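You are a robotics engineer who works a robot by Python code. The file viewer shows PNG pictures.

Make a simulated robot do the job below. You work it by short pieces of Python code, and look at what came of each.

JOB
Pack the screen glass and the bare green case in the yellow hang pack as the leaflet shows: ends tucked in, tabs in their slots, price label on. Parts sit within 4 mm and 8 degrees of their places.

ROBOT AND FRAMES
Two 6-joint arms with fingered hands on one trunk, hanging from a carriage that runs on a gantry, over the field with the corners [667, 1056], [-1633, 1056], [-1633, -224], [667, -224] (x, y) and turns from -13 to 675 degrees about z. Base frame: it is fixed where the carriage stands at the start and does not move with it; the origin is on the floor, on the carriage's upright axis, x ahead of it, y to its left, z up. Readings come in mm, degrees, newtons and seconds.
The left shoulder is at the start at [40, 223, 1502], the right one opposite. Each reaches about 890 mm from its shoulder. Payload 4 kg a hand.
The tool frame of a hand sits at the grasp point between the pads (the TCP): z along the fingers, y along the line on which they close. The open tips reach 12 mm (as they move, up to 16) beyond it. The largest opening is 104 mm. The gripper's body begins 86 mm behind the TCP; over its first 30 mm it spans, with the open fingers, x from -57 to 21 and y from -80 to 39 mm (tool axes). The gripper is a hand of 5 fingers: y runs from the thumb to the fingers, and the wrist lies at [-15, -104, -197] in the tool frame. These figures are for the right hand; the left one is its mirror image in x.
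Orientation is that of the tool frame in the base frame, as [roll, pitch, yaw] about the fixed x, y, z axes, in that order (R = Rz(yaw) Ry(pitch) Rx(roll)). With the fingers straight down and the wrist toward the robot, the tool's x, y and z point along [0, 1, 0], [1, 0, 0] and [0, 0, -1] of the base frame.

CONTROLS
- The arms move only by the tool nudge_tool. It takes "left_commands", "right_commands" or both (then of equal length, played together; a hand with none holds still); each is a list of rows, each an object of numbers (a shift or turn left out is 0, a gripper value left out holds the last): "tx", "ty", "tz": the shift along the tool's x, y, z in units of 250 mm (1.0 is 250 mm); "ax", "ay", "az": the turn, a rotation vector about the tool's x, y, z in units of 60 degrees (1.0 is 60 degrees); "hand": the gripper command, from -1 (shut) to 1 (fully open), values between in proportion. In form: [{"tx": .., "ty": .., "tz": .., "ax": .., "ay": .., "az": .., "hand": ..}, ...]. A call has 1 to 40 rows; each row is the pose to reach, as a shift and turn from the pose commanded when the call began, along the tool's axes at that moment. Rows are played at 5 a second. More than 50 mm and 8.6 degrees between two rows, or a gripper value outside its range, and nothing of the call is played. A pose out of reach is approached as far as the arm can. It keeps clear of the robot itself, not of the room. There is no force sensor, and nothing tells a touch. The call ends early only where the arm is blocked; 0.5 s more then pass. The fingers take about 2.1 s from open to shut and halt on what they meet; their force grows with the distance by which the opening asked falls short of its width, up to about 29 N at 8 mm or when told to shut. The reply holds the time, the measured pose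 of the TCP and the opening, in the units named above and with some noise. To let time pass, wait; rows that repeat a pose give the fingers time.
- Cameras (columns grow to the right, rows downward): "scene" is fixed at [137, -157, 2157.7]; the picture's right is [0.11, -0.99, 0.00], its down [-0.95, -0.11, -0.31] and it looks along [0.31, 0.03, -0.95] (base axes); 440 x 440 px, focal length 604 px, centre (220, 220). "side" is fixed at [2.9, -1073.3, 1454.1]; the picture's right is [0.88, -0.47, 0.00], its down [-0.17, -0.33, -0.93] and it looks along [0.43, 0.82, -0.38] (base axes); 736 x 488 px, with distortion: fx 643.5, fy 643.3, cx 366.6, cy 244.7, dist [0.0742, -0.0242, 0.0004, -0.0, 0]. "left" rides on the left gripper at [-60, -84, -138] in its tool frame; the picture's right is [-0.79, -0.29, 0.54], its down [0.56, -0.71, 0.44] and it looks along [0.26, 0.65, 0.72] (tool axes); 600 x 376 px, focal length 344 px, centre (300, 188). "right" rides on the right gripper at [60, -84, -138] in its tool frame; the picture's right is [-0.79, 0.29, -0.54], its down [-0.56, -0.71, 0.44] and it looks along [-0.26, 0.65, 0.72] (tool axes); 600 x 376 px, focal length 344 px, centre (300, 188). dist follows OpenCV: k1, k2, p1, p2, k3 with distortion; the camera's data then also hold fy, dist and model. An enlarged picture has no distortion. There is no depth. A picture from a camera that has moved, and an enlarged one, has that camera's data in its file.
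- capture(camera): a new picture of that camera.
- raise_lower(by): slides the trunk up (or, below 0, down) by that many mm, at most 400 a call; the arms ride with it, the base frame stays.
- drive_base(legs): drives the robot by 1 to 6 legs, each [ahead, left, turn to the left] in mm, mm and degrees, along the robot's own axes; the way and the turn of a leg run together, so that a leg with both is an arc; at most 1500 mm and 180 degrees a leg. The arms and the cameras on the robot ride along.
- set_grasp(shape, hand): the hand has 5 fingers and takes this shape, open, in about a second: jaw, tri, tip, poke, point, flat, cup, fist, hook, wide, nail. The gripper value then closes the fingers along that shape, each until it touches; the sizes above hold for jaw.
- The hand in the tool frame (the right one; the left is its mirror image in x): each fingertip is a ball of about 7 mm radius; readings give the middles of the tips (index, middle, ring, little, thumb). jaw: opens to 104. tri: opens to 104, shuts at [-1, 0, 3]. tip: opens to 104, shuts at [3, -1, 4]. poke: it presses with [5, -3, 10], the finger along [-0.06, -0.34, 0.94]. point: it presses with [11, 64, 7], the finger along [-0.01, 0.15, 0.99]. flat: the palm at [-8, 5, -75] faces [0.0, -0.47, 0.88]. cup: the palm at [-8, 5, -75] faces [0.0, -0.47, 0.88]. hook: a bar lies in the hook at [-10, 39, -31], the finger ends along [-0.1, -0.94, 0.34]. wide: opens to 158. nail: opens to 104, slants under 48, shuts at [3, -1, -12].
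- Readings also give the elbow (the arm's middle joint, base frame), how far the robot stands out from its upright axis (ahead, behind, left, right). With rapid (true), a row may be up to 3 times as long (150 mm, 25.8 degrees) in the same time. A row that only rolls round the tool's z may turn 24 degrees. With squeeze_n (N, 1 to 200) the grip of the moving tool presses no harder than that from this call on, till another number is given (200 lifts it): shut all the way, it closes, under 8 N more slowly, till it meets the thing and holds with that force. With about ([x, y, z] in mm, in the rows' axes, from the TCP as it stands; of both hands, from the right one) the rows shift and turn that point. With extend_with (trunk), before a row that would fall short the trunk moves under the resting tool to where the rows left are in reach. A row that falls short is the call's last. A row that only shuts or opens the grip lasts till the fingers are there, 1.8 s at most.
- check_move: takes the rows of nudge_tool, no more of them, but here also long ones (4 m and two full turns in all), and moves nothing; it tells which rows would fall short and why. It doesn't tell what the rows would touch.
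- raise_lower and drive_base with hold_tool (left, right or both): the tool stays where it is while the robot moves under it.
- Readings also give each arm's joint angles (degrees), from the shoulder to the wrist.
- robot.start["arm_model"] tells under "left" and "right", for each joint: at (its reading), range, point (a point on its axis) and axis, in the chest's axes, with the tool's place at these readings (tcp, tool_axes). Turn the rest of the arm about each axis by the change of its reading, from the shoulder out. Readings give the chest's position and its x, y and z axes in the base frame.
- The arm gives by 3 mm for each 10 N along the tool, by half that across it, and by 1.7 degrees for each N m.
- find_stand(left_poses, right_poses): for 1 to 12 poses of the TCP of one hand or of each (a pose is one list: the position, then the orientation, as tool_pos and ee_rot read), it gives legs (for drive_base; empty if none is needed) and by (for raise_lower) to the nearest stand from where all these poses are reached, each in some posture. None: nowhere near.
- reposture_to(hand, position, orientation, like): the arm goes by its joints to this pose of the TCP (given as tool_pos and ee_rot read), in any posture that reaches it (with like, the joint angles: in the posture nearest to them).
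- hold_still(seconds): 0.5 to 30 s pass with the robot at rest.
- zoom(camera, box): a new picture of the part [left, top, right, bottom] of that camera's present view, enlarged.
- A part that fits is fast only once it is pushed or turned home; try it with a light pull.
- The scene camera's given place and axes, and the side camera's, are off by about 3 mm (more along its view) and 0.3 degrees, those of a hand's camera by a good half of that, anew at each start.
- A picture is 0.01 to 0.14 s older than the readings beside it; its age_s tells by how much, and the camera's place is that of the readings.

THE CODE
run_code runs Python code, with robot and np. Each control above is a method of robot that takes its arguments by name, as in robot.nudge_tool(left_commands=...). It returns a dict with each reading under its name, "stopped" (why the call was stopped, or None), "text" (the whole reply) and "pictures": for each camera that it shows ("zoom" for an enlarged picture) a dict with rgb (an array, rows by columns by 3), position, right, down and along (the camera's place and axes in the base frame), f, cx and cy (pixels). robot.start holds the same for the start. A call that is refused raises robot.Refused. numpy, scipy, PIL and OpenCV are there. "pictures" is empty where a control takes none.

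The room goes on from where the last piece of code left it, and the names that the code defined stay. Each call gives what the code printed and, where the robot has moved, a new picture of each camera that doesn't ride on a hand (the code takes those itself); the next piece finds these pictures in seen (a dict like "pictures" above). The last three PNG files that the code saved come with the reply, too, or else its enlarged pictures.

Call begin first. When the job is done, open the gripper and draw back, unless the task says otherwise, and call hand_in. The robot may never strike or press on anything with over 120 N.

Request:
begin()

```text
The code runs in /workdir/runs/start0.
t: 0.0
left_tool_pos: [622.2, 34.5, 980.7]
left_ee_rot: [179.9, -0.3, 90.3]
left_grip_width: 103.5
left_shape: jaw
left_fingertips: [[-10.9, 57.5, 3.2], [10.5, 59.7, 3.9], [30.8, 59.2, 0.1], [55.6, 55.3, -17.6], [-1.0, -59.0, 1.8]]
left_joint angles: [26.5, -12.7, 0.0, 62.5, 163.9, 52.8, -172.5]
left_elbow: [216.5, 146.4, 1213.3]
right_tool_pos: [370.0, -337.5, 1161.1]
right_ee_rot: [-179.9, 0.0, 90.0]
right_grip_width: 103.5
right_shape: jaw
right_fingertips: [[11.0, 58.2, 2.3], [-10.2, 59.3, 4.8], [-31.0, 58.8, -0.3], [-55.2, 54.5, -17.8], [0.0, -59.4, 1.8]]
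right_joint angles: [-18.7, 82.2, 0.0, 129.7, -136.4, 54.0, -128.6]
right_elbow: [55.1, -564.3, 1446.7]
trunk travel left (down, up): [-675.0, 125.0]
robot x, y, heading: [-0.7, -2.3, -0.0]
stands out: [698.0, 94.0, 289.0, 638.0]
chest position: [-0.2, -0.1, 1502.3]
chest axes: [[1.0, 0.0, 0.0], [0.0, 1.0, 0.0], [0.0, 0.0, 1.0]]
at 0 s; pictures: scene, side
```

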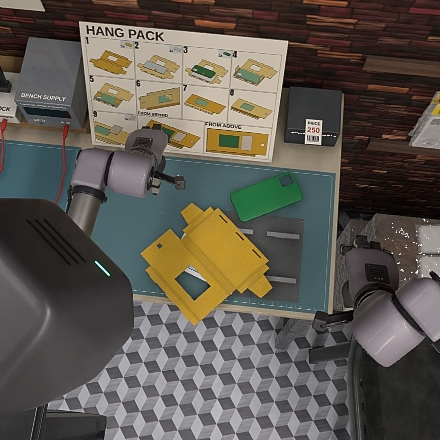

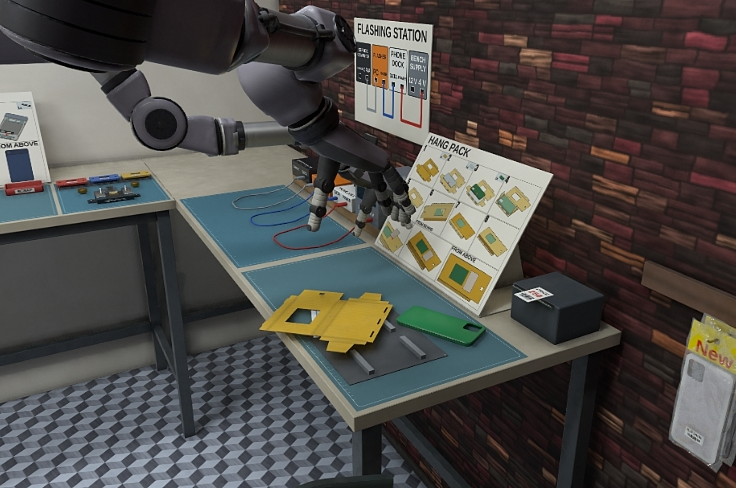

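```python
from PIL import Image
import cv2
def save(p,name):
    Image.fromarray(p['rgb'] if isinstance(p,dict) else p).save(name)
r=robot.zoom(camera='scene',box=[75,15,295,175]); save(r['pictures']['zoom'],'a.png'); print(r['pictures']['zoom']['rgb'].shape, r['text'])
r=robot.zoom(camera='scene',box=[130,160,330,330]); save(r['pictures']['zoom'],'b.png')
r=robot.zoom(camera='side',box=[365,125,565,325]); save(r['pictures']['zoom'],'c.png')
print(robot.start.keys()); print(robot.start['arm_model'])
```

```text
(440, 440, 3) 2.00 times; it has an f, cx and cy of its own
dict_keys(['stopped', 'text', 't', 'left_tool_pos', 'left_ee_rot', 'left_grip_width', 'left_shape', 'left_fingertips', 'left_joint angles', 'left_elbow', 'right_tool_pos', 'right_ee_rot', 'right_grip_width', 'right_shape', 'right_fingertips', 'right_joint angles', 'right_elbow', 'trunk travel left (down, up)', 'robot x, y, heading', 'stands out', 'chest position', 'chest axes', 'pictures', 'arm_model'])
{'left': {'at': [26.52, -12.68, 0.0, 62.47, 163.86, 52.79, -172.46], 'range': [[-66.0, 170.0], [-23.0, 147.0], [0.0, 0.0], [2.0, 144.0], [-164.0, 164.0], [-115.0, 115.0], [-172.0, 172.0]], 'point': [[40.0, 152.4, 0.0], [40.0, 223.0, 0.0], [85.0, 200.3, -90.1], [217.0, 147.5, -286.9], [314.5, 131.6, -317.3], [517.1, 48.2, -324.1], [550.2, 48.5, -368.0]], 'axis': [[0.0, -1.0, 0.0], [0.8948, 0.0, 0.4466], [0.0, 0.0, 0.0], [-0.098, -0.9756, 0.1964], [-0.9948, 0.1014, 0.0075], [0.1017, 0.9913, 0.0839], [-0.6024, -0.0057, 0.7982]], 'slides': [False, False, False, False, False, False, False], 'tcp': [621.7, 34.5, -521.4], 'tool_axes': [[-0.0031, 1.0, 0.0049], [1.0, 0.0031, 0.0008], [0.0008, 0.0049, -1.0]]}, 'right': {'at': [-18.71, 82.22, 0.0, 129.66, -136.39, 54.03, -128.62], 'range': [[-66.0, 170.0], [-23.0, 147.0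], [0.0, 0.0], [2.0, 144.0], [-164.0, 164.0], [-115.0, 115.0], [-172.0, 172.0]], 'point': [[40.0, -152.3, 0.0], [40.0, -223.0, 0.0], [35.5, -325.3, -13.2], [53.7, -564.0, -53.8], [145.8, -524.5, -79.3], [265.7, -352.7, -143.4], [298.8, -352.7, -187.3]], 'axis': [[0.0, -1.0, 0.0], [-0.9472, 0.0, 0.3207], [0.0, 0.0, 0.0], [0.3178, -0.1353, 0.9385], [0.7568, 0.6324, -0.1651], [-0.624, 0.6241, -0.4702], [0.6018, 0.0, -0.7987]], 'slides': [False, False, False, False, False, False, False], 'tcp': [370.2, -337.6, -340.6], 'tool_axes': [[-0.0001, 1.0, 0.0], [1.0, 0.0001, 0.0], [0.0, 0.0, -1.0]]}}
at 0 s; pictures: a.png, b.png, c.png
```

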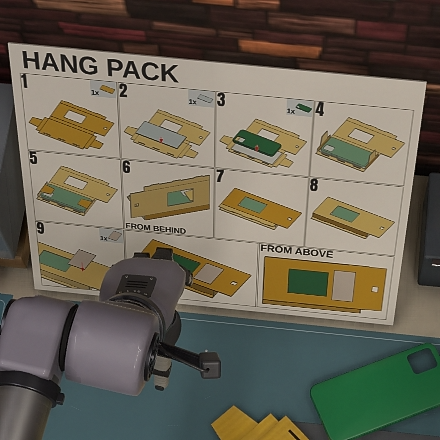

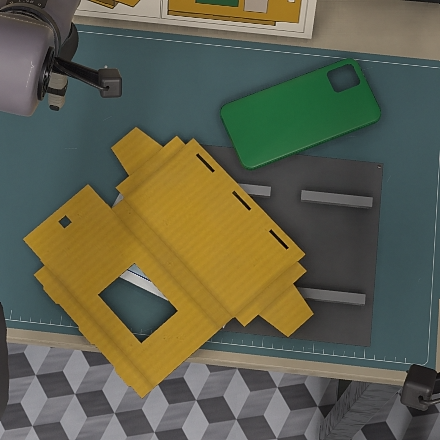

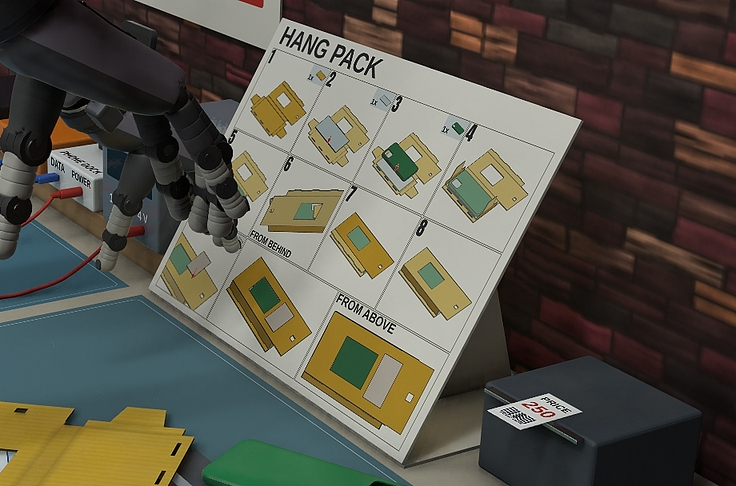

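```python
def Z(cam,box,up=1):
    r=robot.zoom(camera=cam,box=box); p=r['pictures']['zoom']
    return p
def sheet(ims,n,name,scale=1):
    rows=[np.hstack(ims[i:i+n]) for i in range(0,len(ims),n)]
    a=np.vstack(rows)
    if scale!=1: a=cv2.resize(a,None,fx=scale,fy=scale,interpolation=cv2.INTER_CUBIC)
    Image.fromarray(a).save(name)
ims=[]
for (x,y) in [(110,60),(158,64),(208,68),(257,72),(112,95),(160,100),(207,104),(256,107)]:
    ims.append(Z('scene',[x-28,y-28,x+28,y+28])['rgb'])
sheet(ims[:4],2,'a.png',1.3); sheet(ims[4:],2,'b.png',1.3)
p=Z('side',[240,260,480,400]); save(p,'c.png')
```

```text
at 0 s; pictures: a.png, b.png, c.png
```

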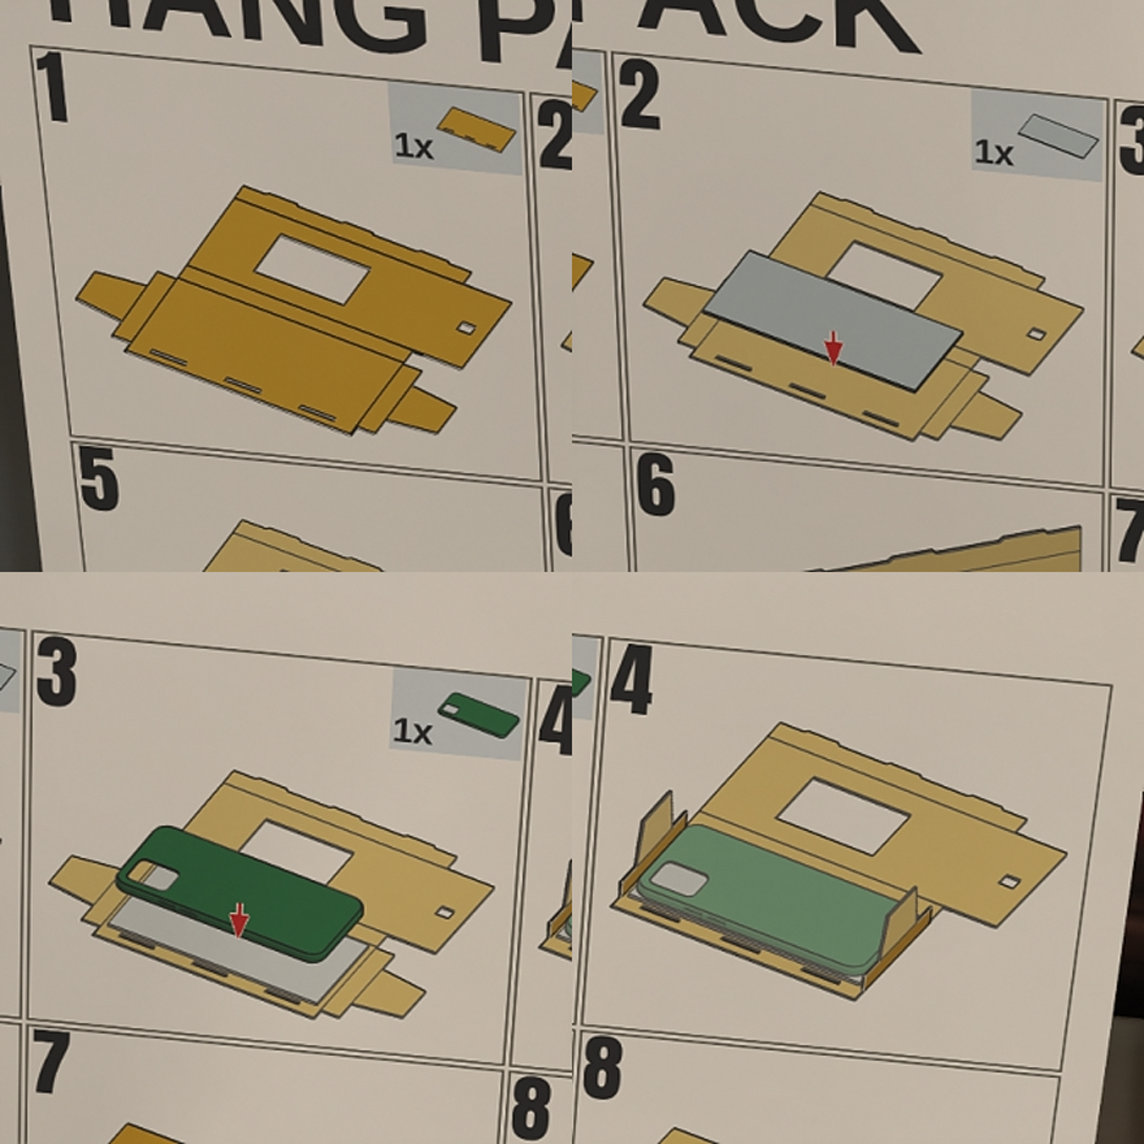

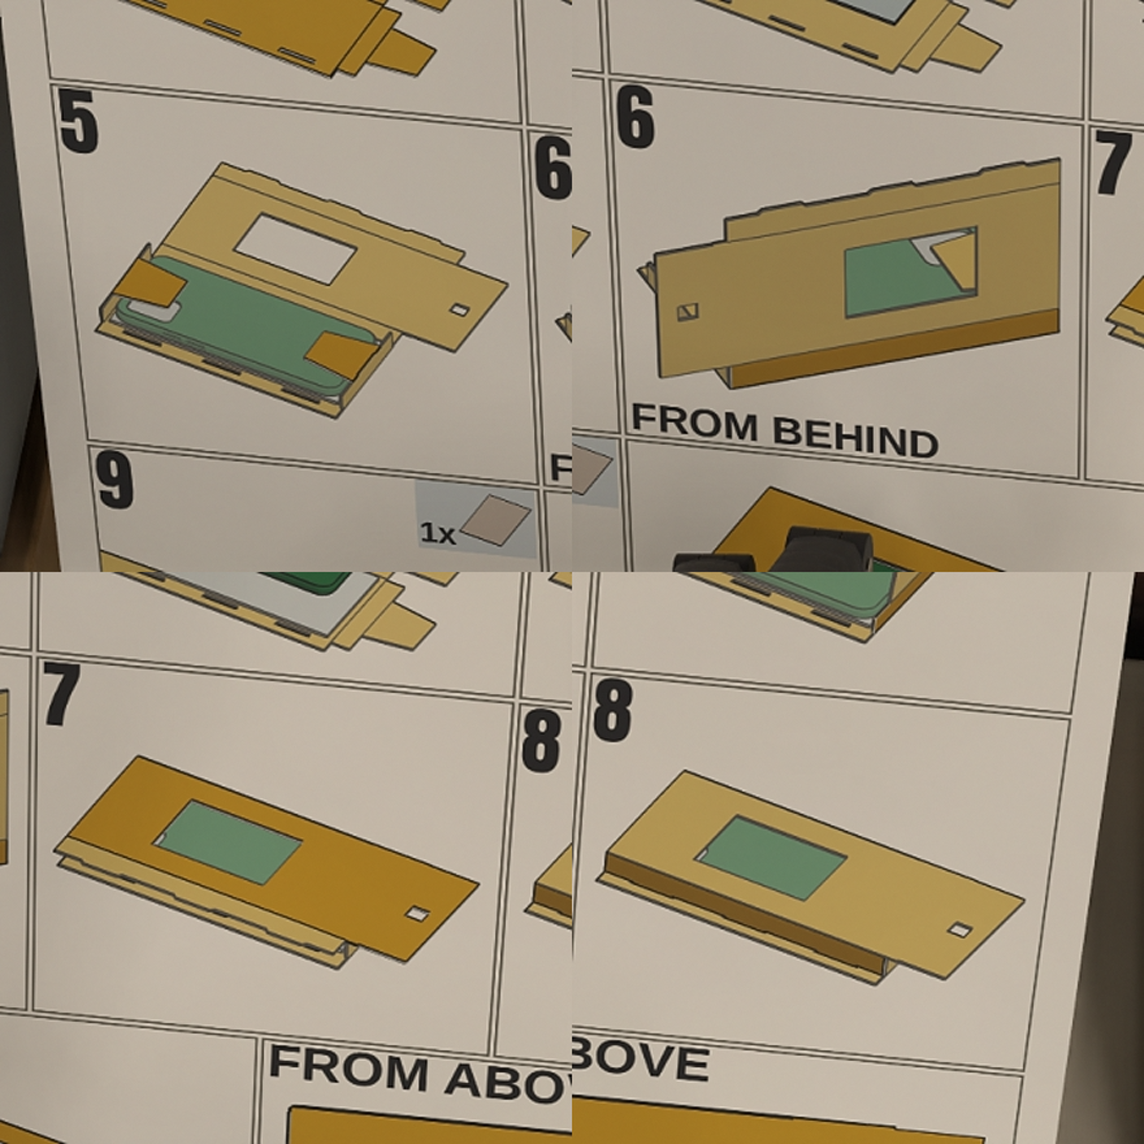

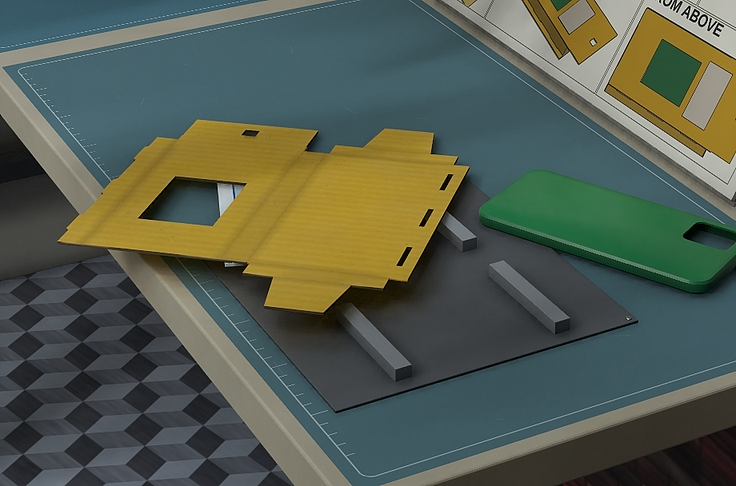

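```python
ims=[]
for (x,y,h) in [(195,280,36),(313,125,30),(237,138,38),(265,196,42)]:
    ims.append(Z('scene',[x-h,y-h,x+h,y+h])['rgb'])
sheet(ims,2,'a.png',1.3)
ims=[Z('side',[255,280,378,361])['rgb'],Z('side',[490,260,613,341])['rgb'],Z('side',[370,210,493,291])['rgb'],Z('side',[410,240,533,321])['rgb']]
sheet(ims,2,'b.png')
l=robot.capture(camera='left'); r=robot.capture(camera='right')
sheet([l['pictures']['left']['rgb'],r['pictures']['right']['rgb']],1,'c.png',1.5)
print({k:v for k,v in l['pictures']['left'].items() if k!='rgb'})
print({k:v for k,v in robot.start['pictures']['side'].items() if k!='rgb'})
```

```text
{'position': array([ 538.8,  -25.4, 1119.5]), 'right': array([-0.2848, -0.786 , -0.5488]), 'down': array([-0.7068,  0.5589, -0.4335]), 'along': array([ 0.6475,  0.2644, -0.7148]), 'f': 343.6, 'cx': 300.0, 'cy': 188.0, 'age_s': 0.127}
{'position': array([    2.9, -1073.3,  1454.1]), 'right': array([ 0.8844, -0.4668,  0.    ]), 'down': array([-0.175 , -0.3316, -0.927 ]), 'along': array([ 0.4327,  0.8199, -0.375 ]), 'f': 643.5, 'cx': 366.6, 'cy': 244.7, 'fy': 643.3, 'dist': array([ 0.0742, -0.0242,  0.0004, -0.    ,  0.    ]), 'model': 'radial', 'age_s': 0.132}
at 0 s; pictures: a.png, b.png, c.png
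```

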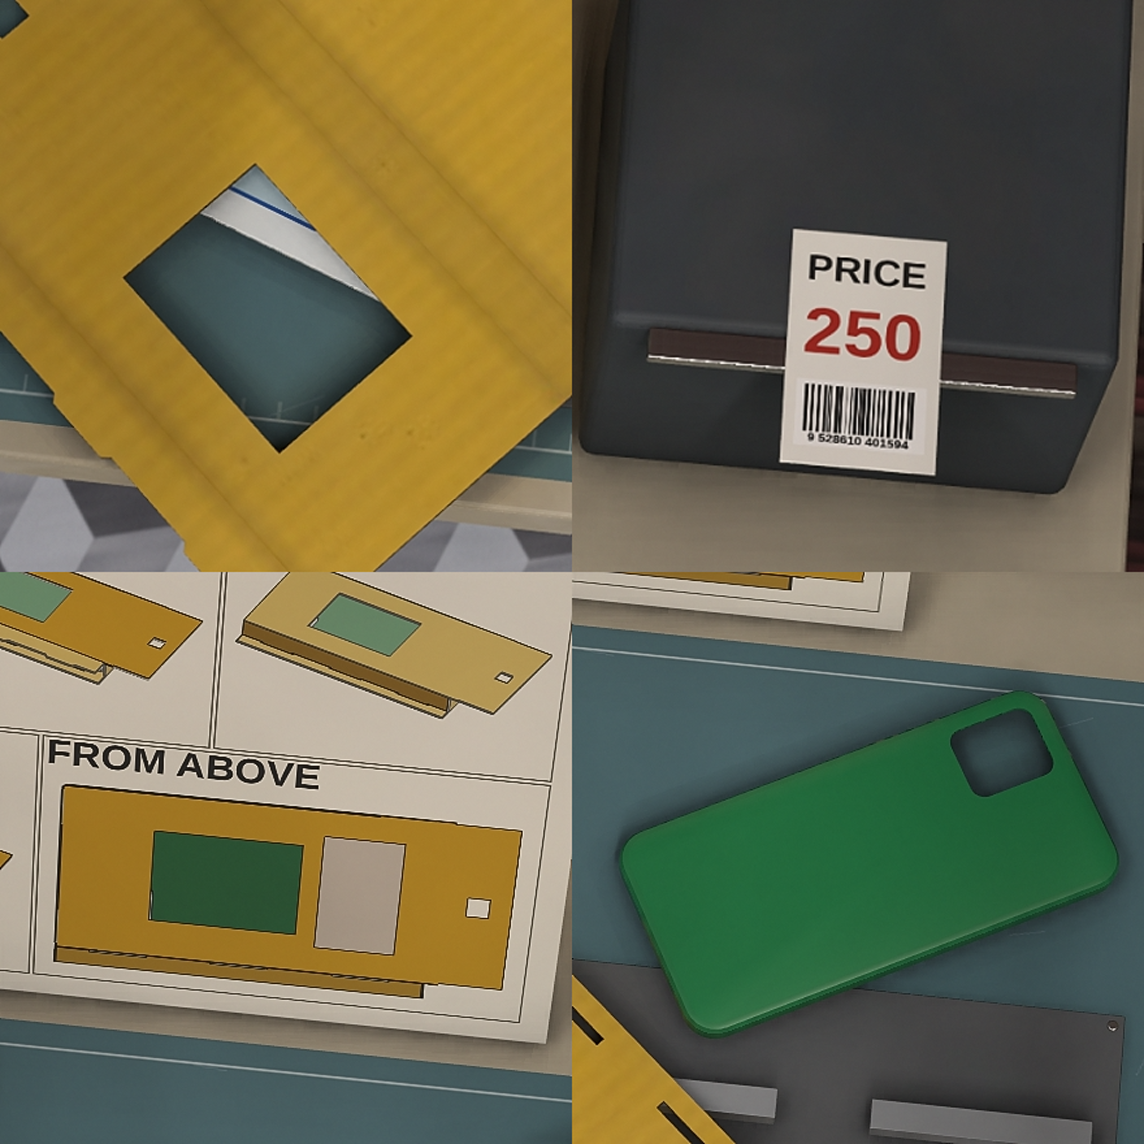

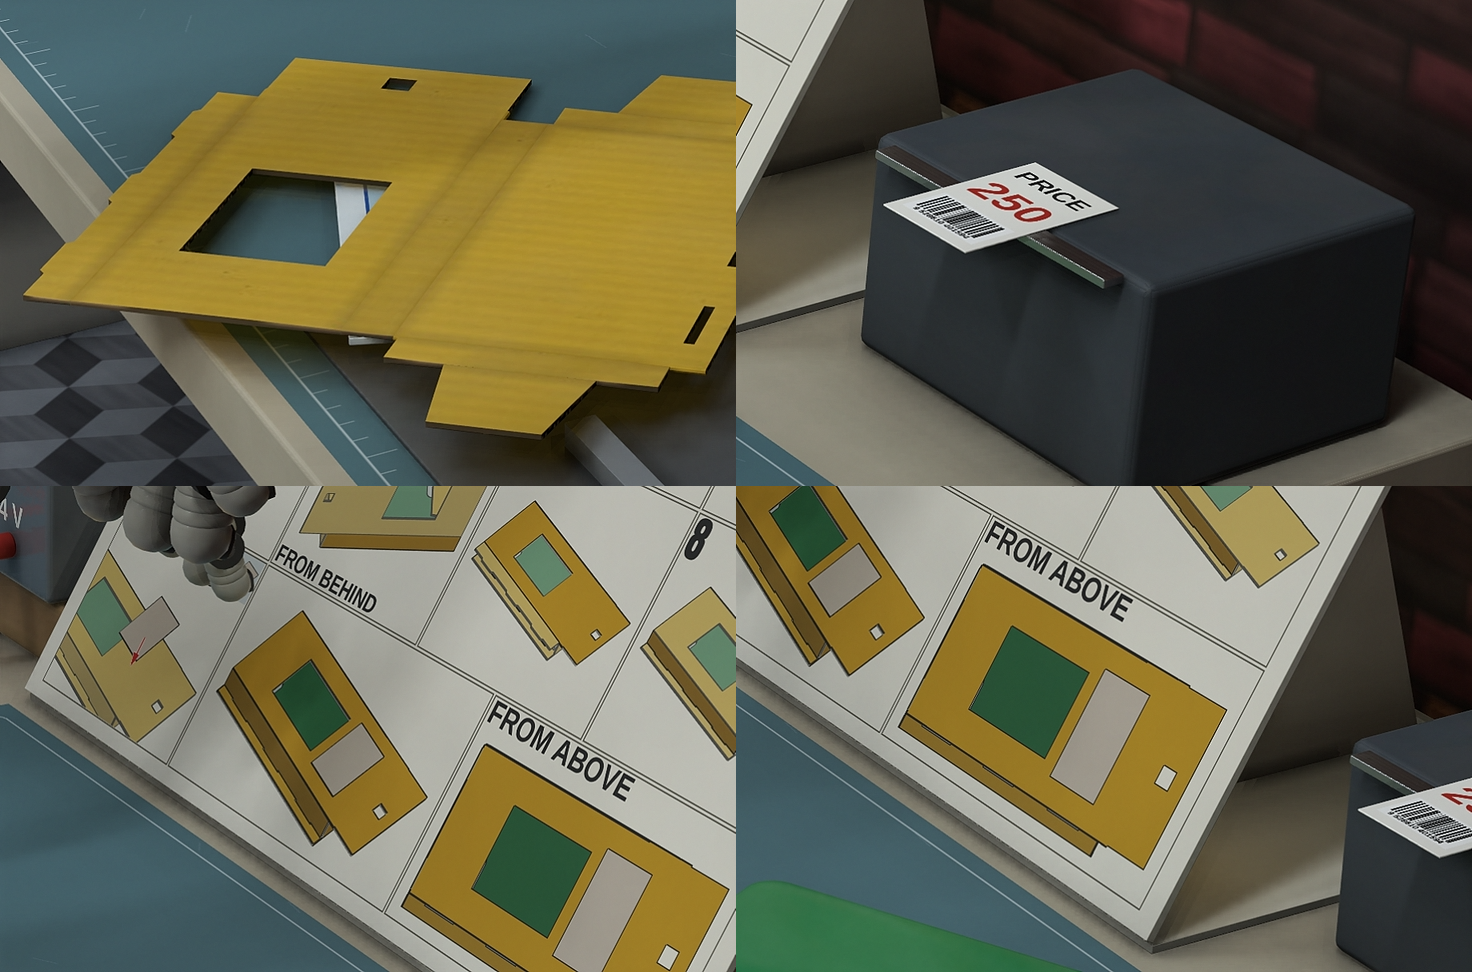

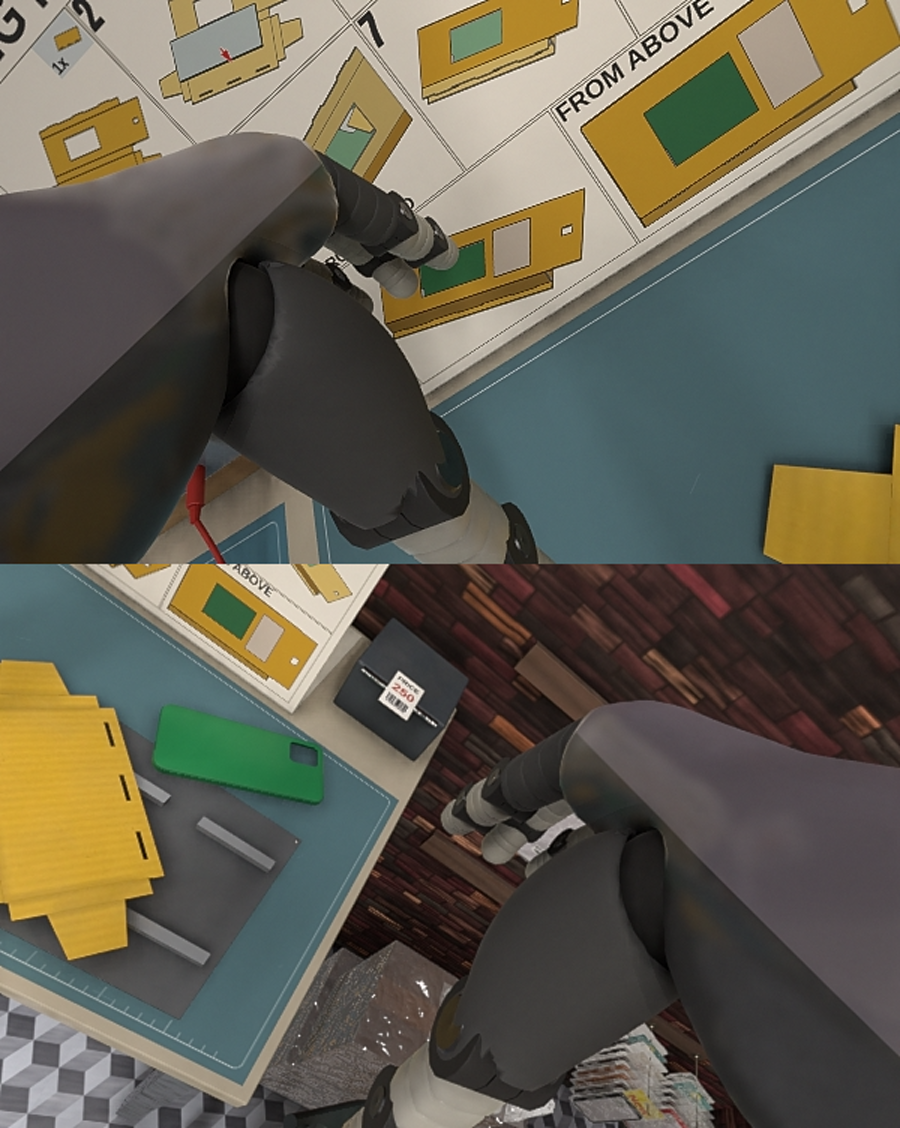

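```python
from scipy.spatial.transform import Rotation as Rot
np.set_printoptions(precision=1,suppress=True,linewidth=150)
def ray(p,u,v):
    f=p['f']; fy=p.get('fy',f)
    x=(u-p['cx'])/f; y=(v-p['cy'])/fy
    if 'dist' in p and p['dist'] is not None:
        K=np.array([[f,0,p['cx']],[0,fy,p['cy']],[0,0,1.]])
        x,y=cv2.undistortPoints(np.array([[[u,v]]],float),K,np.array(p['dist'],float))[0,0]
    d=np.array(p['right'])*x+np.array(p['down'])*y+np.array(p['along'])
    return np.array(p['position'],float),d/np.linalg.norm(d)
def atz(p,u,v,z):
    o,d=ray(p,u,v); return o+d*(z-o[2])/d[2]
def tri(*obs):
    A=np.zeros((3,3));b=np.zeros(3);rs=[ray(*o) for o in obs]
    for o,d in rs:
        M=np.eye(3)-np.outer(d,d);A+=M;b+=M@o
    X=np.linalg.solve(A,b)
    return X,[round(float(np.linalg.norm(np.cross(X-o,d))),1) for o,d in rs]
def proj(p,X):
    X=np.atleast_2d(np.array(X,float))-p['position']
    z=X@p['along'];x=X@p['right']/z;y=X@p['down']/z
    if 'dist' in p and p['dist'] is not None:
        k=p['dist'];r2=x*x+y*y;s=1+k[0]*r2+k[1]*r2*r2;x=x*s;y=y*s
    return np.stack([x*p['f']+p['cx'],y*p.get('fy',p['f'])+p['cy']],1)
def ortho(p,x0,x1,y0,y1,z,s=3,grid=20):
    # top view: up = +x, left = +y
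    H=int((x1-x0)*s);W=int((y1-y0)*s)
    xs=x1-(np.arange(H)+.5)/s; ys=y1-(np.arange(W)+.5)/s
    X,Y=np.meshgrid(xs,ys,indexing='ij')
    uv=proj(p,np.stack([X.ravel(),Y.ravel(),np.full(X.size,z)],1))-0.5
    im=cv2.remap(p['rgb'],uv[:,0].reshape(H,W).astype(np.float32),uv[:,1].reshape(H,W).astype(np.float32),cv2.INTER_CUBIC)
    if grid:
        ov=im.copy()
        for x in np.arange(np.ceil(x0/grid)*grid,x1,grid):
            r=int((x1-x)*s);cv2.line(ov,(0,r),(W,r),(255,255,255),1);cv2.putText(im,str(int(x)),(0,r-2),0,.4,(255,255,255),1);cv2.putText(ov,str(int(x)),(0,r-2),0,.4,(255,255,255),1)
        for y in np.arange(np.ceil(y0/grid)*grid,y1,grid):
            c=int((y1-y)*s);cv2.line(ov,(c,0),(c,H),(255,255,255),1);cv2.putText(im,str(int(y)),(c+2,12),0,.4,(255,255,255),1);cv2.putText(ov,str(int(y)),(c+2,12),0,.4,(255,255,255),1)
        im=cv2.addWeighted(im,.75,ov,.25,0)
    return im
zs=Z('scene',[135,160,345,330]); zd=Z('side',[245,270,535,425])
save(cv2.resize(zs['rgb'],None,fx=2,fy=2,interpolation=cv2.INTER_CUBIC),'a.png');save(cv2.resize(zd['rgb'],None,fx=2,fy=2,interpolation=cv2.INTER_CUBIC),'b.png')
print({k:v for k,v in zs.items() if k!='rgb'},{k:v for k,v in zd.items() if k!='rgb'})
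```

```text
{'position': array([ 137. , -157. , 2157.7]), 'right': array([ 0.1, -1. ,  0. ]), 'down': array([-0.9, -0.1, -0.3]), 'along': array([ 0.3,  0. , -1. ]), 'f': 1266.5, 'cx': 178.1, 'cy': 167.6, 'age_s': 0.135} {'position': array([    2.9, -1073.3,  1454.1]), 'right': array([ 0.9, -0.5,  0. ]), 'down': array([-0.2, -0.3, -0.9]), 'along': array([ 0.4,  0.8, -0.4]), 'f': 1640.1, 'cx': 308.9, 'cy': -17.4, 'age_s': 0.132}
at 0 s; pictures: a.png, b.png
```

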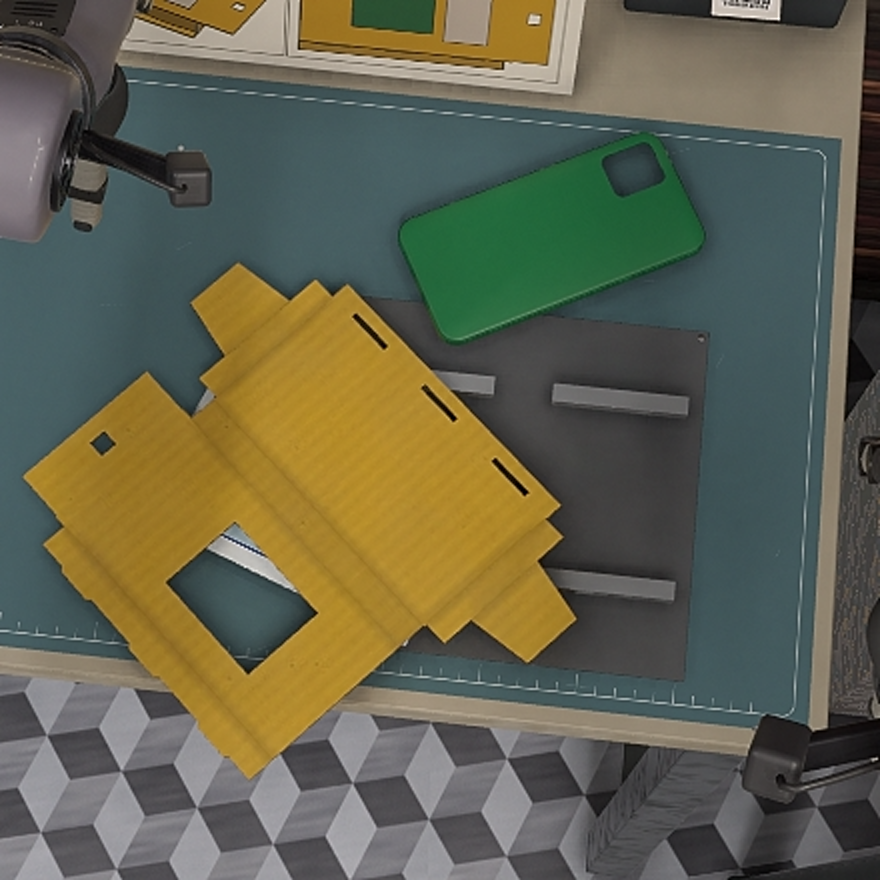

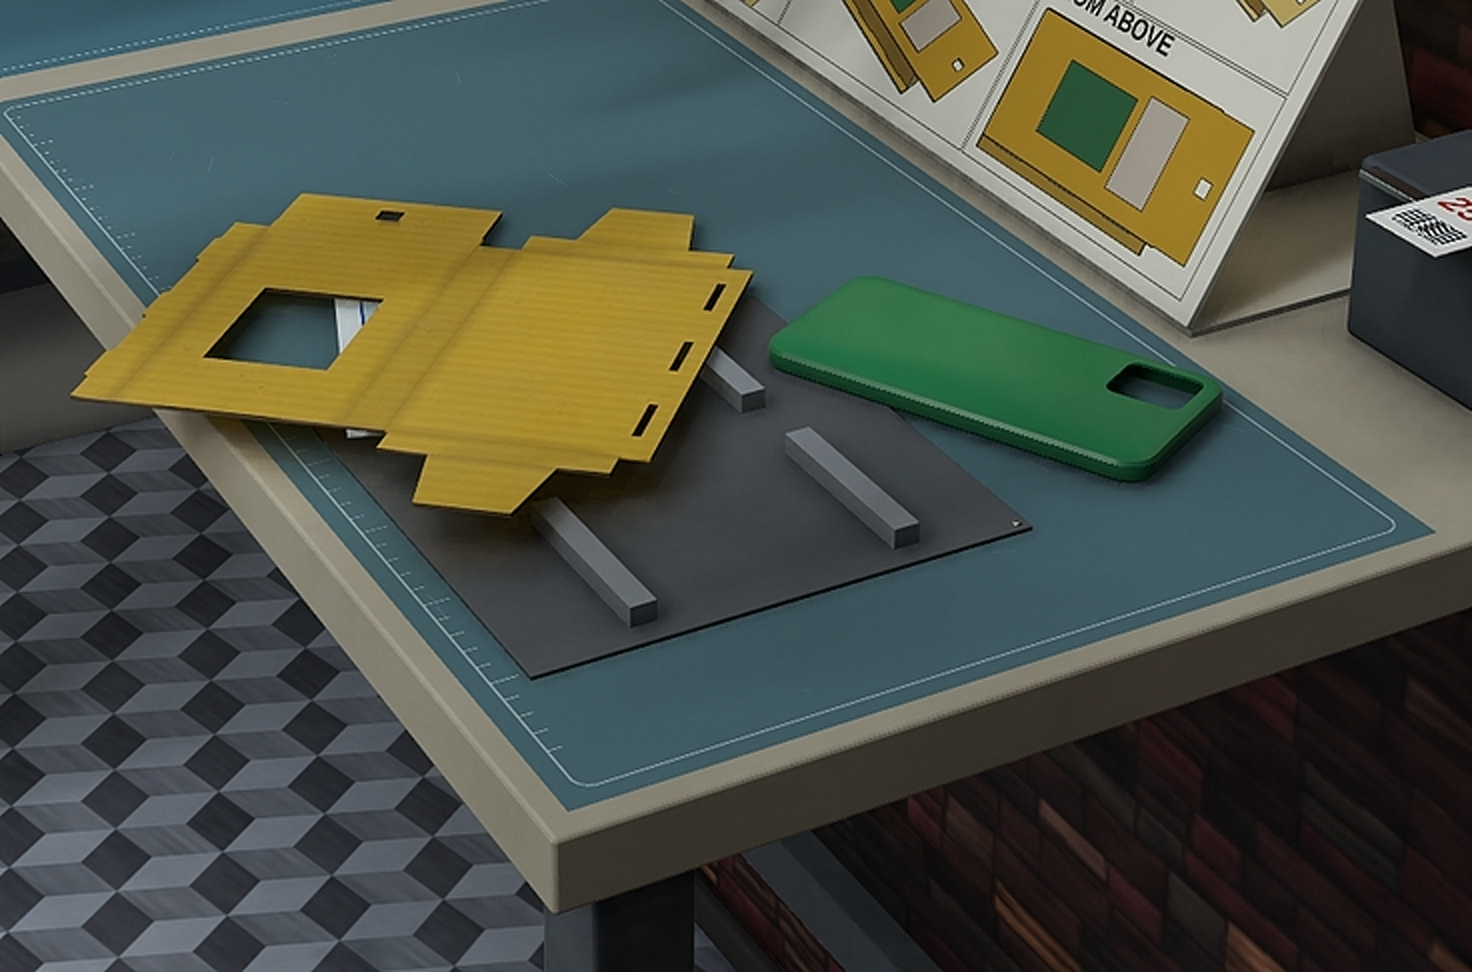

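```python
pts={'plate FR':((709,333),(1031,528)),'plate NR':((684,681),(533,676)),'matFR':((840,140),(1435,531)),
'pack tabcorner':((249,777),(71,395)),'hang1':((24,476),(302,194)),'hang2':((148,372),(501,211)),
'slotcornA':((347,285),(751,270)),'slotcornB':((560,506),(649,460)),'tongA1':((192,302),(612,209)),'tongA2':((238,263),(694,214)),
'tongB1':((577,619),(512,514)),'tongB2':((527,661),(412,501)),'win1':((167,581),(264,288)),'win2':((248,673),(204,355)),'win3':((317,612),(327,369)),'win4':((235,522),(383,299)),
'railF_end_far':((689,398),(919,524)),'railN_end_far':((676,580),(657,600)),'railF_start':((553,384),(808,427))}
for k,(a,b) in pts.items():
    print(k,*tri((zs,a[0]/2,a[1]/2),(zd,b[0]/2,b[1]/2)))
```

```text
plate FR [ 572.9 -297.2  865.7] [3.0, 3.0]
plate NR [ 384.6 -297.8  866.5] [2.1, 2.1]
matFR [ 692.7 -361.1  865. ] [2.9, 2.9]
pack tabcorner [309.4 -82.9 878.5] [2.2, 2.2]
hang1 [454.8  55.4 864.6] [2.1, 2.1]
hang2 [517.8  -1.9 867.6] [2.4, 2.4]
slotcornA [ 576.4 -101.9  872.6] [2.6, 2.6]
slotcornB [ 464.8 -225.5  884. ] [2.3, 2.3]
tongA1 [559.3 -19.9 866.9] [2.8, 2.8]
tongA2 [584.2 -41.9 868.4] [2.2, 2.2]
tongB1 [ 406.3 -239.2  886.9] [2.1, 2.1]
tongB2 [ 381.6 -215.8  886.3] [2.5, 2.5]
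win1 [405.2 -27.7 872.2] [2.6, 2.6]
win2 [361.9 -75.8 877.6] [2.0, 2.0]
win3 [ 397.  -107.   878.1] [2.1, 2.1]
win4 [440.4 -58.9 873.3] [2.2, 2.2]
railF_end_far [ 533.2 -288.5  873.8] [2.7, 2.7]
railN_end_far [ 434.2 -288.8  874.3] [2.9, 2.9]
railF_start [ 533.1 -216.5  873.8] [2.5, 2.5]
at 0 s; pictures: none, as the robot has not moved
```

```python
AM=robot.start['arm_model']
def RR(rpy): return Rot.from_euler('xyz',rpy,degrees=True).as_matrix()
def rpy(R): return Rot.from_matrix(R).as_euler('xyz',degrees=True)
def rv(axis,deg):
    a=np.array(axis,float); a=a/np.linalg.norm(a); t=np.radians(deg)
    K=np.array([[0,-a[2],a[1]],[a[2],0,-a[0]],[-a[1],a[0],0]])
    return np.eye(3)+np.sin(t)*K+(1-np.cos(t))*K@K
def fk(h,q,full=False):
    m=AM[h]; R=np.eye(3); t=np.zeros(3); P=[];A=[]
    for i in range(7):
        p=np.array(m['point'][i]); a=np.array(m['axis'][i])
        P.append(R@p+t); A.append(R@a)
        if i==2: continue
        Ri=rv(a,q[i]-m['at'][i]); t=R@(p-Ri@p)+t; R=R@Ri
    tcp=R@np.array(m['tcp'])+t; Rt=R@np.array(m['tool_axes']).T
    return (tcp,Rt,np.array(P),np.array(A)) if full else (tcp,Rt)
IDX=[0,1,3,4,5,6]
def ik(h,p,R,q0,it=60):
    q=np.array(q0,float); rg=np.array(AM[h]['range'])
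    for k in range(it):
        t,Rt,P,A=fk(h,q,True)
        e=np.r_[p-t,200*Rot.from_matrix(R@Rt.T).as_rotvec()]
        if np.linalg.norm(e)<.3: return q,True
        J=np.array([np.r_[np.cross(A[i],t-P[i]),200*A[i]] for i in IDX]).T
        dq=np.degrees(J.T@np.linalg.solve(J@J.T+25*np.eye(6),e)); m=np.abs(dq).max()
        if m>20: dq*=20/m
        q[IDX]+=dq; q=np.clip(q,rg[:,0],rg[:,1])
    return q,False
S=robot.start
def chest(): return np.array(S['chest position']),np.array(S['chest axes']).T
def iks(h,p,R,ch=None,n=30):
    c,C=ch if ch is not None else chest()
    rg=np.array(AM[h]['range']); out=[]; rng=np.random.default_rng(0)
    for k in range(n):
        q,ok=ik(h,C.T@(np.array(p)-c),C.T@R,rng.uniform(rg[:,0],rg[:,1]),40)
        if ok and not any(np.abs(q-o).max()<3 for o in out): out.append(q)
    return out
def margin(h,q):
    rg=np.array(AM[h]['range'])[IDX]; q=np.array(q)[IDX]; return min((q-rg[:,0]).min(),(rg[:,1]-q).min())
def frame(z,y):
    z=np.array(z,float);z/=np.linalg.norm(z);y=np.array(y,float);y=y-z*(y@z);y/=np.linalg.norm(y)
    return np.stack([np.cross(y,z),y,z],1)
def down(az,tilt=0,roll=0):
    # fingers down, tool y toward azimuth az; tilt>0 turns z toward +y(tool) (wrist lower)
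    a=np.radians(az); R=frame([0,0,-1],[np.cos(a),np.sin(a),0])
    return R@rv([1,0,0],-tilt)@rv([0,1,0],roll)
cmd={}; grip={'left':1.,'right':1.}
def meas(h,r=None):
    r=r or S; return np.array(r[h+'_tool_pos']),RR(r[h+'_ee_rot'])
def sync(h=None):
    for k in ([h] if h else ['left','right']): cmd[k]=meas(k)
sync()
def upd(r):
    global S
    S=r
    if r['stopped']: print('STOPPED',r['stopped'])
    return r
def st(hs=('left','right')):
    for h in ([hs] if isinstance(hs,str) else hs):
        p,R=meas(h); print(h,'t',S['t'],'p',p,'rpy',np.array(S[h+'_ee_rot']),'w',S[h+'_grip_width'],'err',p-cmd[h][0],np.degrees(Rot.from_matrix(R@cmd[h][1].T).as_rotvec()),'q',np.array(S[h+'_joint angles']).round(0))
def interp(a,b,s):
    return a[0]+(b[0]-a[0])*s, a[1]@Rot.from_rotvec(s*Rot.from_matrix(a[1].T@b[1]).as_rotvec()).as_matrix()
def dist(a,b): return np.linalg.norm(a[0]-b[0]),np.degrees(Rot.from_matrix(a[1].T@b[1]).magnitude())
def row(c,t,g):
    d=c[1].T@(t[0]-c[0])/250; w=np.degrees(Rot.from_matrix(c[1].T@t[1]).as_rotvec())/60
    o=dict(tx=d[0],ty=d[1],tz=d[2],ax=w[0],ay=w[1],az=w[2])
    if g is not None: o['hand']=g
    return {k:float(v) for k,v in o.items()}
def play(paths,**kw):
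    # paths: {hand:[(p,R,g),...]} dense rows
    n=len(next(iter(paths.values()))); i=0
    while i<n:
        j=min(n,i+40)
        for h in paths:
            for k in range(i,j):
                if dist(cmd[h],paths[h][k])[1]>150: j=min(j,k);break
        a={h+'_commands':[row(cmd[h],t,t[2]) for t in paths[h][i:j]] for h in paths}
        r=upd(robot.nudge_tool(**a,**kw))
        if r['stopped'] or 'short' in r['text']:
            print(r['text'][:600])
            for h in paths: sync(h)
            return False
        for h in paths:
            cmd[h]=paths[h][j-1][:2]
            for t in paths[h][i:j]:
                if t[2] is not None: grip[h]=t[2]
        i=j
    return True
def dense(h,wps,v=30,w=6):
    out=[];c=cmd[h]
    for t in wps:
        p=c[0] if t[0] is None else np.array(t[0],float); R=c[1] if len(t)<2 or t[1] is None else t[1]; g=t[2] if len(t)>2 else None
        d,a=dist(c,(p,R)); n=max(1,int(np.ceil(max(d/v,a/w)-1e-6)))
        for k in range(1,n+1): out.append((*interp(c,(p,R),k/n),g))
        c=(p,R)
    return out
def go(h,p=None,R=None,g=None,v=30,w=6,**kw): return play({h:dense(h,[(p,R,g)],v,w)},**kw)
def path(h,wps,v=30,w=6,**kw): return play({h:dense(h,wps,v,w)},**kw)
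def rel(h,d,**kw): return go(h,cmd[h][0]+np.array(d,float),**kw)
def G(wd): return float(np.clip(wd/104*2-1,-1,1))
def hand(h,g,n=2,**kw): return play({h:[(*cmd[h],g)]*n},**kw)
def chk(h,wps,v=30,w=6):
    c,C=chest(); q=np.array(S[h+'_joint angles']); mm=999
    for i,t in enumerate(dense(h,wps,v,w)):
        q2,ok=ik(h,C.T@(t[0]-c),C.T@t[1],q)
        if not ok: print('ik fails at',i,t[0],q2); return False
        q=q2; mm=min(mm,margin(h,q))
    print('ok margin',round(mm,1),'end q',q.round(0)); return True
def repost(h,p,R,like=None):
    kw={} if like is None else dict(like=[float(x) for x in like])
    r=upd(robot.reposture_to(hand=h,position=[float(x) for x in p],orientation=[float(x) for x in rpy(R)],**kw))
    if r['stopped']: sync(h)
    else: cmd[h]=(np.array(p,float),R)
    return r
def cap(c): return robot.capture(camera=c)['pictures'][c]
for h,p in (('left',[480,120,950]),('right',[480,-120,950])):
  for az in (-135,-90,-45,0,45,90,135,180):
    print(h,az,[(q.round(0)[IDX].astype(int).tolist()) for q in iks(h,p,down(az),n=15)])
```

```text
left -135 [[37, 2, 35, -154, 100, 42], [35, -9, 48, 22, -106, -126]]
left -90 [[20, 6, 60, -138, 84, 82], [19, -6, 76, 31, -93, -86]]
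left -45 [[6, -12, 91, 15, -71, -48], [6, 5, 80, -146, 62, 126]]
left 0 []
left 45 [[2, -18, 93, 135, 69, -132]]
left 90 [[17, -20, 75, 124, 95, -87]]
left 135 [[38, -22, 27, -33, -103, 158], [36, -13, 44, 147, 111, -38]]
left 180 []
right -135 [[38, -22, 27, -33, -103, 158], [36, -13, 44, 147, 111, -38]]
right -90 [[17, -20, 75, 124, 95, -87]]
right -45 [[2, -18, 93, 135, 69, -132]]
right 0 []
right 45 [[6, -12, 91, 15, -71, -48], [6, 5, 80, -146, 62, 126]]
right 90 [[20, 6, 60, -138, 84, 82], [19, -6, 76, 31, -93, -86]]
right 135 [[37, 2, 35, -154, 100, 42], [35, -9, 48, 22, -106, -126]]
right 180 []
at 0 s; pictures: none, as the robot has not moved
```

```python
chk('left',[([560,100,1060],down(-25))])
chk('left',[([600,60,1020],down(-15)),([450,300,1120],down(-50))])
for cz in (1500,1350,1200):
  for cx in (0,-120):
    print('chest',cx,cz)
    for tilt in (0,30,60):
        o=[]
        for az in (-45,-20,0,20,45,70,90,135,180):
            s=iks('right',[480,-60,880],down(az,tilt),ch=(np.array([cx,0,cz]),np.eye(3)),n=8)
            o.append('%d:%s'%(az,int(max([margin('right',q) for q in s])) if s else '-'))
        print('  tilt',tilt,' '.join(o))
```

```text
ik fails at 0 [609.8  47.6 996.6] [  23.1  -10.8    0.    70.3  164.    56.2 -172. ]
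ik fails at 0 [614.8  43.  993.8] [  24.4  -11.1    0.    67.8  164.    55.1 -172. ]
chest 0 1500
  tilt 0 -45:- -20:- 0:- 20:0 45:14 70:21 90:22 135:- 180:-
  tilt 30 -45:- -20:4 0:10 20:9 45:20 70:25 90:- 135:- 180:-
  tilt 60 -45:- -20:- 0:- 20:- 45:- 70:- 90:- 135:- 180:-
chest -120 1500
  tilt 0 -45:- -20:3 0:4 20:6 45:- 70:- 90:- 135:- 180:-
  tilt 30 -45:- -20:- 0:9 20:10 45:- 70:- 90:- 135:- 180:-
  tilt 60 -45:- -20:- 0:- 20:- 45:- 70:- 90:- 135:- 180:-
chest 0 1350
  tilt 0 -45:- -20:- 0:- 20:- 45:- 70:17 90:20 135:2 180:-
  tilt 30 -45:- -20:- 0:- 20:15 45:24 70:28 90:27 135:- 180:-
  tilt 60 -45:- -20:0 0:- 20:6 45:19 70:26 90:11 135:- 180:-
chest -120 1350
  tilt 0 -45:- -20:- 0:- 20:0 45:8 70:- 90:21 135:- 180:-
  tilt 30 -45:- -20:- 0:- 20:17 45:23 70:26 90:- 135:- 180:-
  tilt 60 -45:- -20:5 0:- 20:9 45:20 70:- 90:- 135:- 180:-
chest 0 1200
  tilt 0 -45:- -20:- 0:- 20:- 45:4 70:8 90:- 135:- 180:-
  tilt 30 -45:- -20:- 0:- 20:3 45:28 70:31 90:- 135:- 180:-
  tilt 60 -45:- -20:- 0:- 20:3 45:22 70:28 90:21 135:- 180:-
chest -120 1200
  tilt 0 -45:- -20:- 0:- 20:- 45:- 70:17 90:14 135:- 180:-
  tilt 30 -45:- -20:- 0:- 20:- 45:26 70:28 90:- 135:- 180:-
  tilt 60 -45:- -20:- 0:- 20:8 45:22 70:27 90:- 135:- 180:-
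at 0 s; pictures: none, as the robot has not moved
```

```python
def jpath(h,q1,n=10):
    c,C=chest(); q0=np.array(S[h+'_joint angles'])
    for s in np.linspace(0,1,n+1):
        t,R=fk(h,q0+(q1-q0)*s); t=C@t+c; R=C@R
        print('  ',t, 'fing',t+R@[0,60,5],'thumb',t+R@[0,-60,5])
for p,R in (([450,300,1120],down(-50)),([450,250,1120],down(0))):
  for q in iks('left',p,R):
    print(p,q.round(0),margin('left',q))
print(robot.check_move(left_commands=[row(cmd['left'],(np.array([520,60,1060.]),down(0)),None)])['text'])
print(robot.check_move(left_commands=[row(cmd['left'],(np.array([450,300,1120.]),down(-50)),None)])['text'])
```

```text
[450, 300, 1120] [   6.   42.    0.   97. -111.   75.  134.] 37.726938585403474
[450, 300, 1120] [  4.  31.   0. 119.  55. -87. -29.] 25.06213791009668
[450, 250, 1120] [   2.   29.    0.  121. -157.   83. -166.] 6.27666944543239
[450, 250, 1120] [  2.  -6.   0. 124.  -5. -89.  -3.] 16.938436220224766
left hand would fall short: row 1 (row 1: joint 4, 6 at its end (1 is at the shoulder); short by 124.0 mm and 1.0 degrees; no clear posture reaches the last pose from here; it does with the tool turned by [-21.0, 21.0, 0.0] degrees about the base axes; with extend_with the robot looks for a place from which the rows are in reach)
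left fingertips at the last pose, as now bent (base frame): [[578.0, 49.0, 1057.0], [579.0, 70.0, 1056.0], [579.0, 91.0, 1060.0], [575.0, 115.0, 1078.0], [461.0, 60.0, 1058.0]]
left hand would fall short: row 1 (row 1: joint 4, 6 at its end (1 is at the shoulder); short by 346.0 mm and 50.0 degrees; another posture of the arm reaches the last pose; with extend_with the robot looks for a place from which the rows are in reach)
left fingertips at the last pose, as now bent (base frame): [[479.0, 249.0, 1117.0], [496.0, 262.0, 1116.0], [512.0, 275.0, 1120.0], [528.0, 293.0, 1138.0], [412.0, 346.0, 1118.0]]
at 0 s; pictures: scene, side
```

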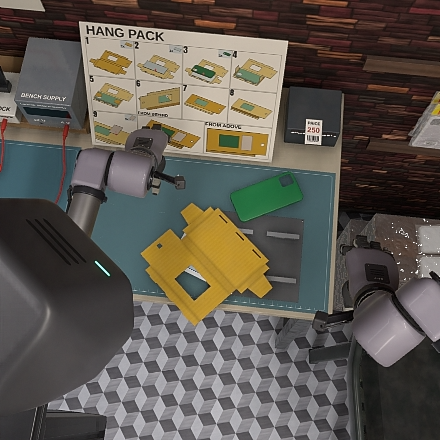

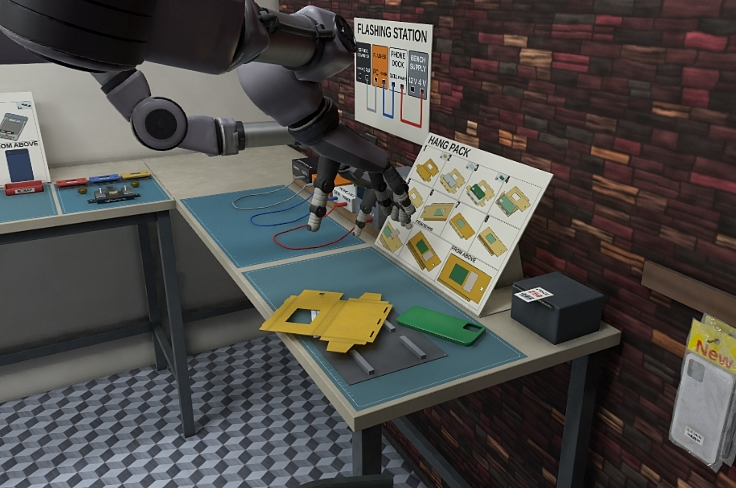

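```python
upd(robot.raise_lower(by=100)); upd(robot.drive_base(legs=[[-300,0,0]])); sync(); st(); print(S['robot x, y, heading'],S['chest position'])
for h,p,R in (('left',[200,280,1200],down(-50)),('right',[200,-280,1200],down(50))):
  for q in iks(h,p,R):
    print(h,p,q.round(0),margin(h,q))
    if q[5]<0: jpath(h,q,6)
```

```text
left t 4.0 p [ 324.1   35.4 1080.1] rpy [179.9  -0.3  90.4] w 103.7 err [0. 0. 0.] [0. 0. 0.] q [  26.  -13.    0.   62.  164.   53. -172.]
right t 4.0 p [  73.2 -336.3 1261.5] rpy [180.    0.   90.2] w 103.7 err [0. 0. 0.] [0. 0. 0.] q [ -19.   82.    0.  130. -136.   54. -129.]
[-292.2, -1.0, 0.3] [-297.9, -1.7, 1602.6]
left [200, 280, 1200] [  14.   32.    0.   88. -120.   79.  129.] 36.175202166177144
left [200, 280, 1200] [ 13.  19.   0. 108.  46. -91. -37.] 24.22908166152601
   [ 323.1   34.1 1080.5] fing [ 383.1   34.4 1075.5] thumb [ 263.1   33.8 1075.6]
   [ 411.2  133.1 1155.3] fing [ 463.6  143.5 1183. ] thumb [ 364.   123.8 1119.1]
   [ 439.4  169.1 1256. ] fing [ 474.1  171.2 1305.1] thumb [ 413.2  167.5 1201.8]
   [ 413.6  151.3 1311.2] fing [ 434.8  137.1 1365.7] thumb [ 401.7  163.3 1253.4]
   [ 355.8  137.5 1291.9] fing [ 374.2  105.  1339.1] thumb [ 344.8  165.5 1239.7]
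   [ 283.1  180.4 1233.6] fing [ 309.1  133.2 1260.5] thumb [ 261.2  224.1 1198.4]
   [ 200.   279.9 1200. ] fing [ 238.5  233.9 1195. ] thumb [ 161.4  325.9 1195. ]
right [200, -280, 1200] [  14.   32.    0.   88. -120.   79.  130.] 36.383755034626176
right [200, -280, 1200] [ 13.  19.   0. 108.  46. -91. -36.] 24.35762689847013
   [  73.  -338.2 1262. ] fing [ 133.  -338.  1256.9] thumb [  13.  -338.5 1257. ]
   [ 112.7 -200.9 1376.6] fing [ 171.5 -209.9 1366.9] thumb [  55.2 -183.6 1380.9]
   [ 178.9 -230.7 1549.5] fing [ 233.8 -239.3 1526.2] thumb [ 128.  -213.7 1576.7]
   [ 234.  -396.3 1601.7] fing [ 285.  -389.4 1570.5] thumb [ 189.  -403.3 1641. ]
   [ 261.5 -518.7 1472.4] fing [ 310.1 -493.6 1447.4] thumb [ 219.  -551.3 1499.9]
   [ 254.3 -463.6 1284.2] fing [ 300.4 -427.4 1270.7] thumb [ 212.4 -506.3 1291.4]
   [ 200.  -279.9 1200. ] fing [ 238.5 -233.9 1195. ] thumb [ 161.4 -325.8 1195. ]
at 4 s; pictures: scene, side
```

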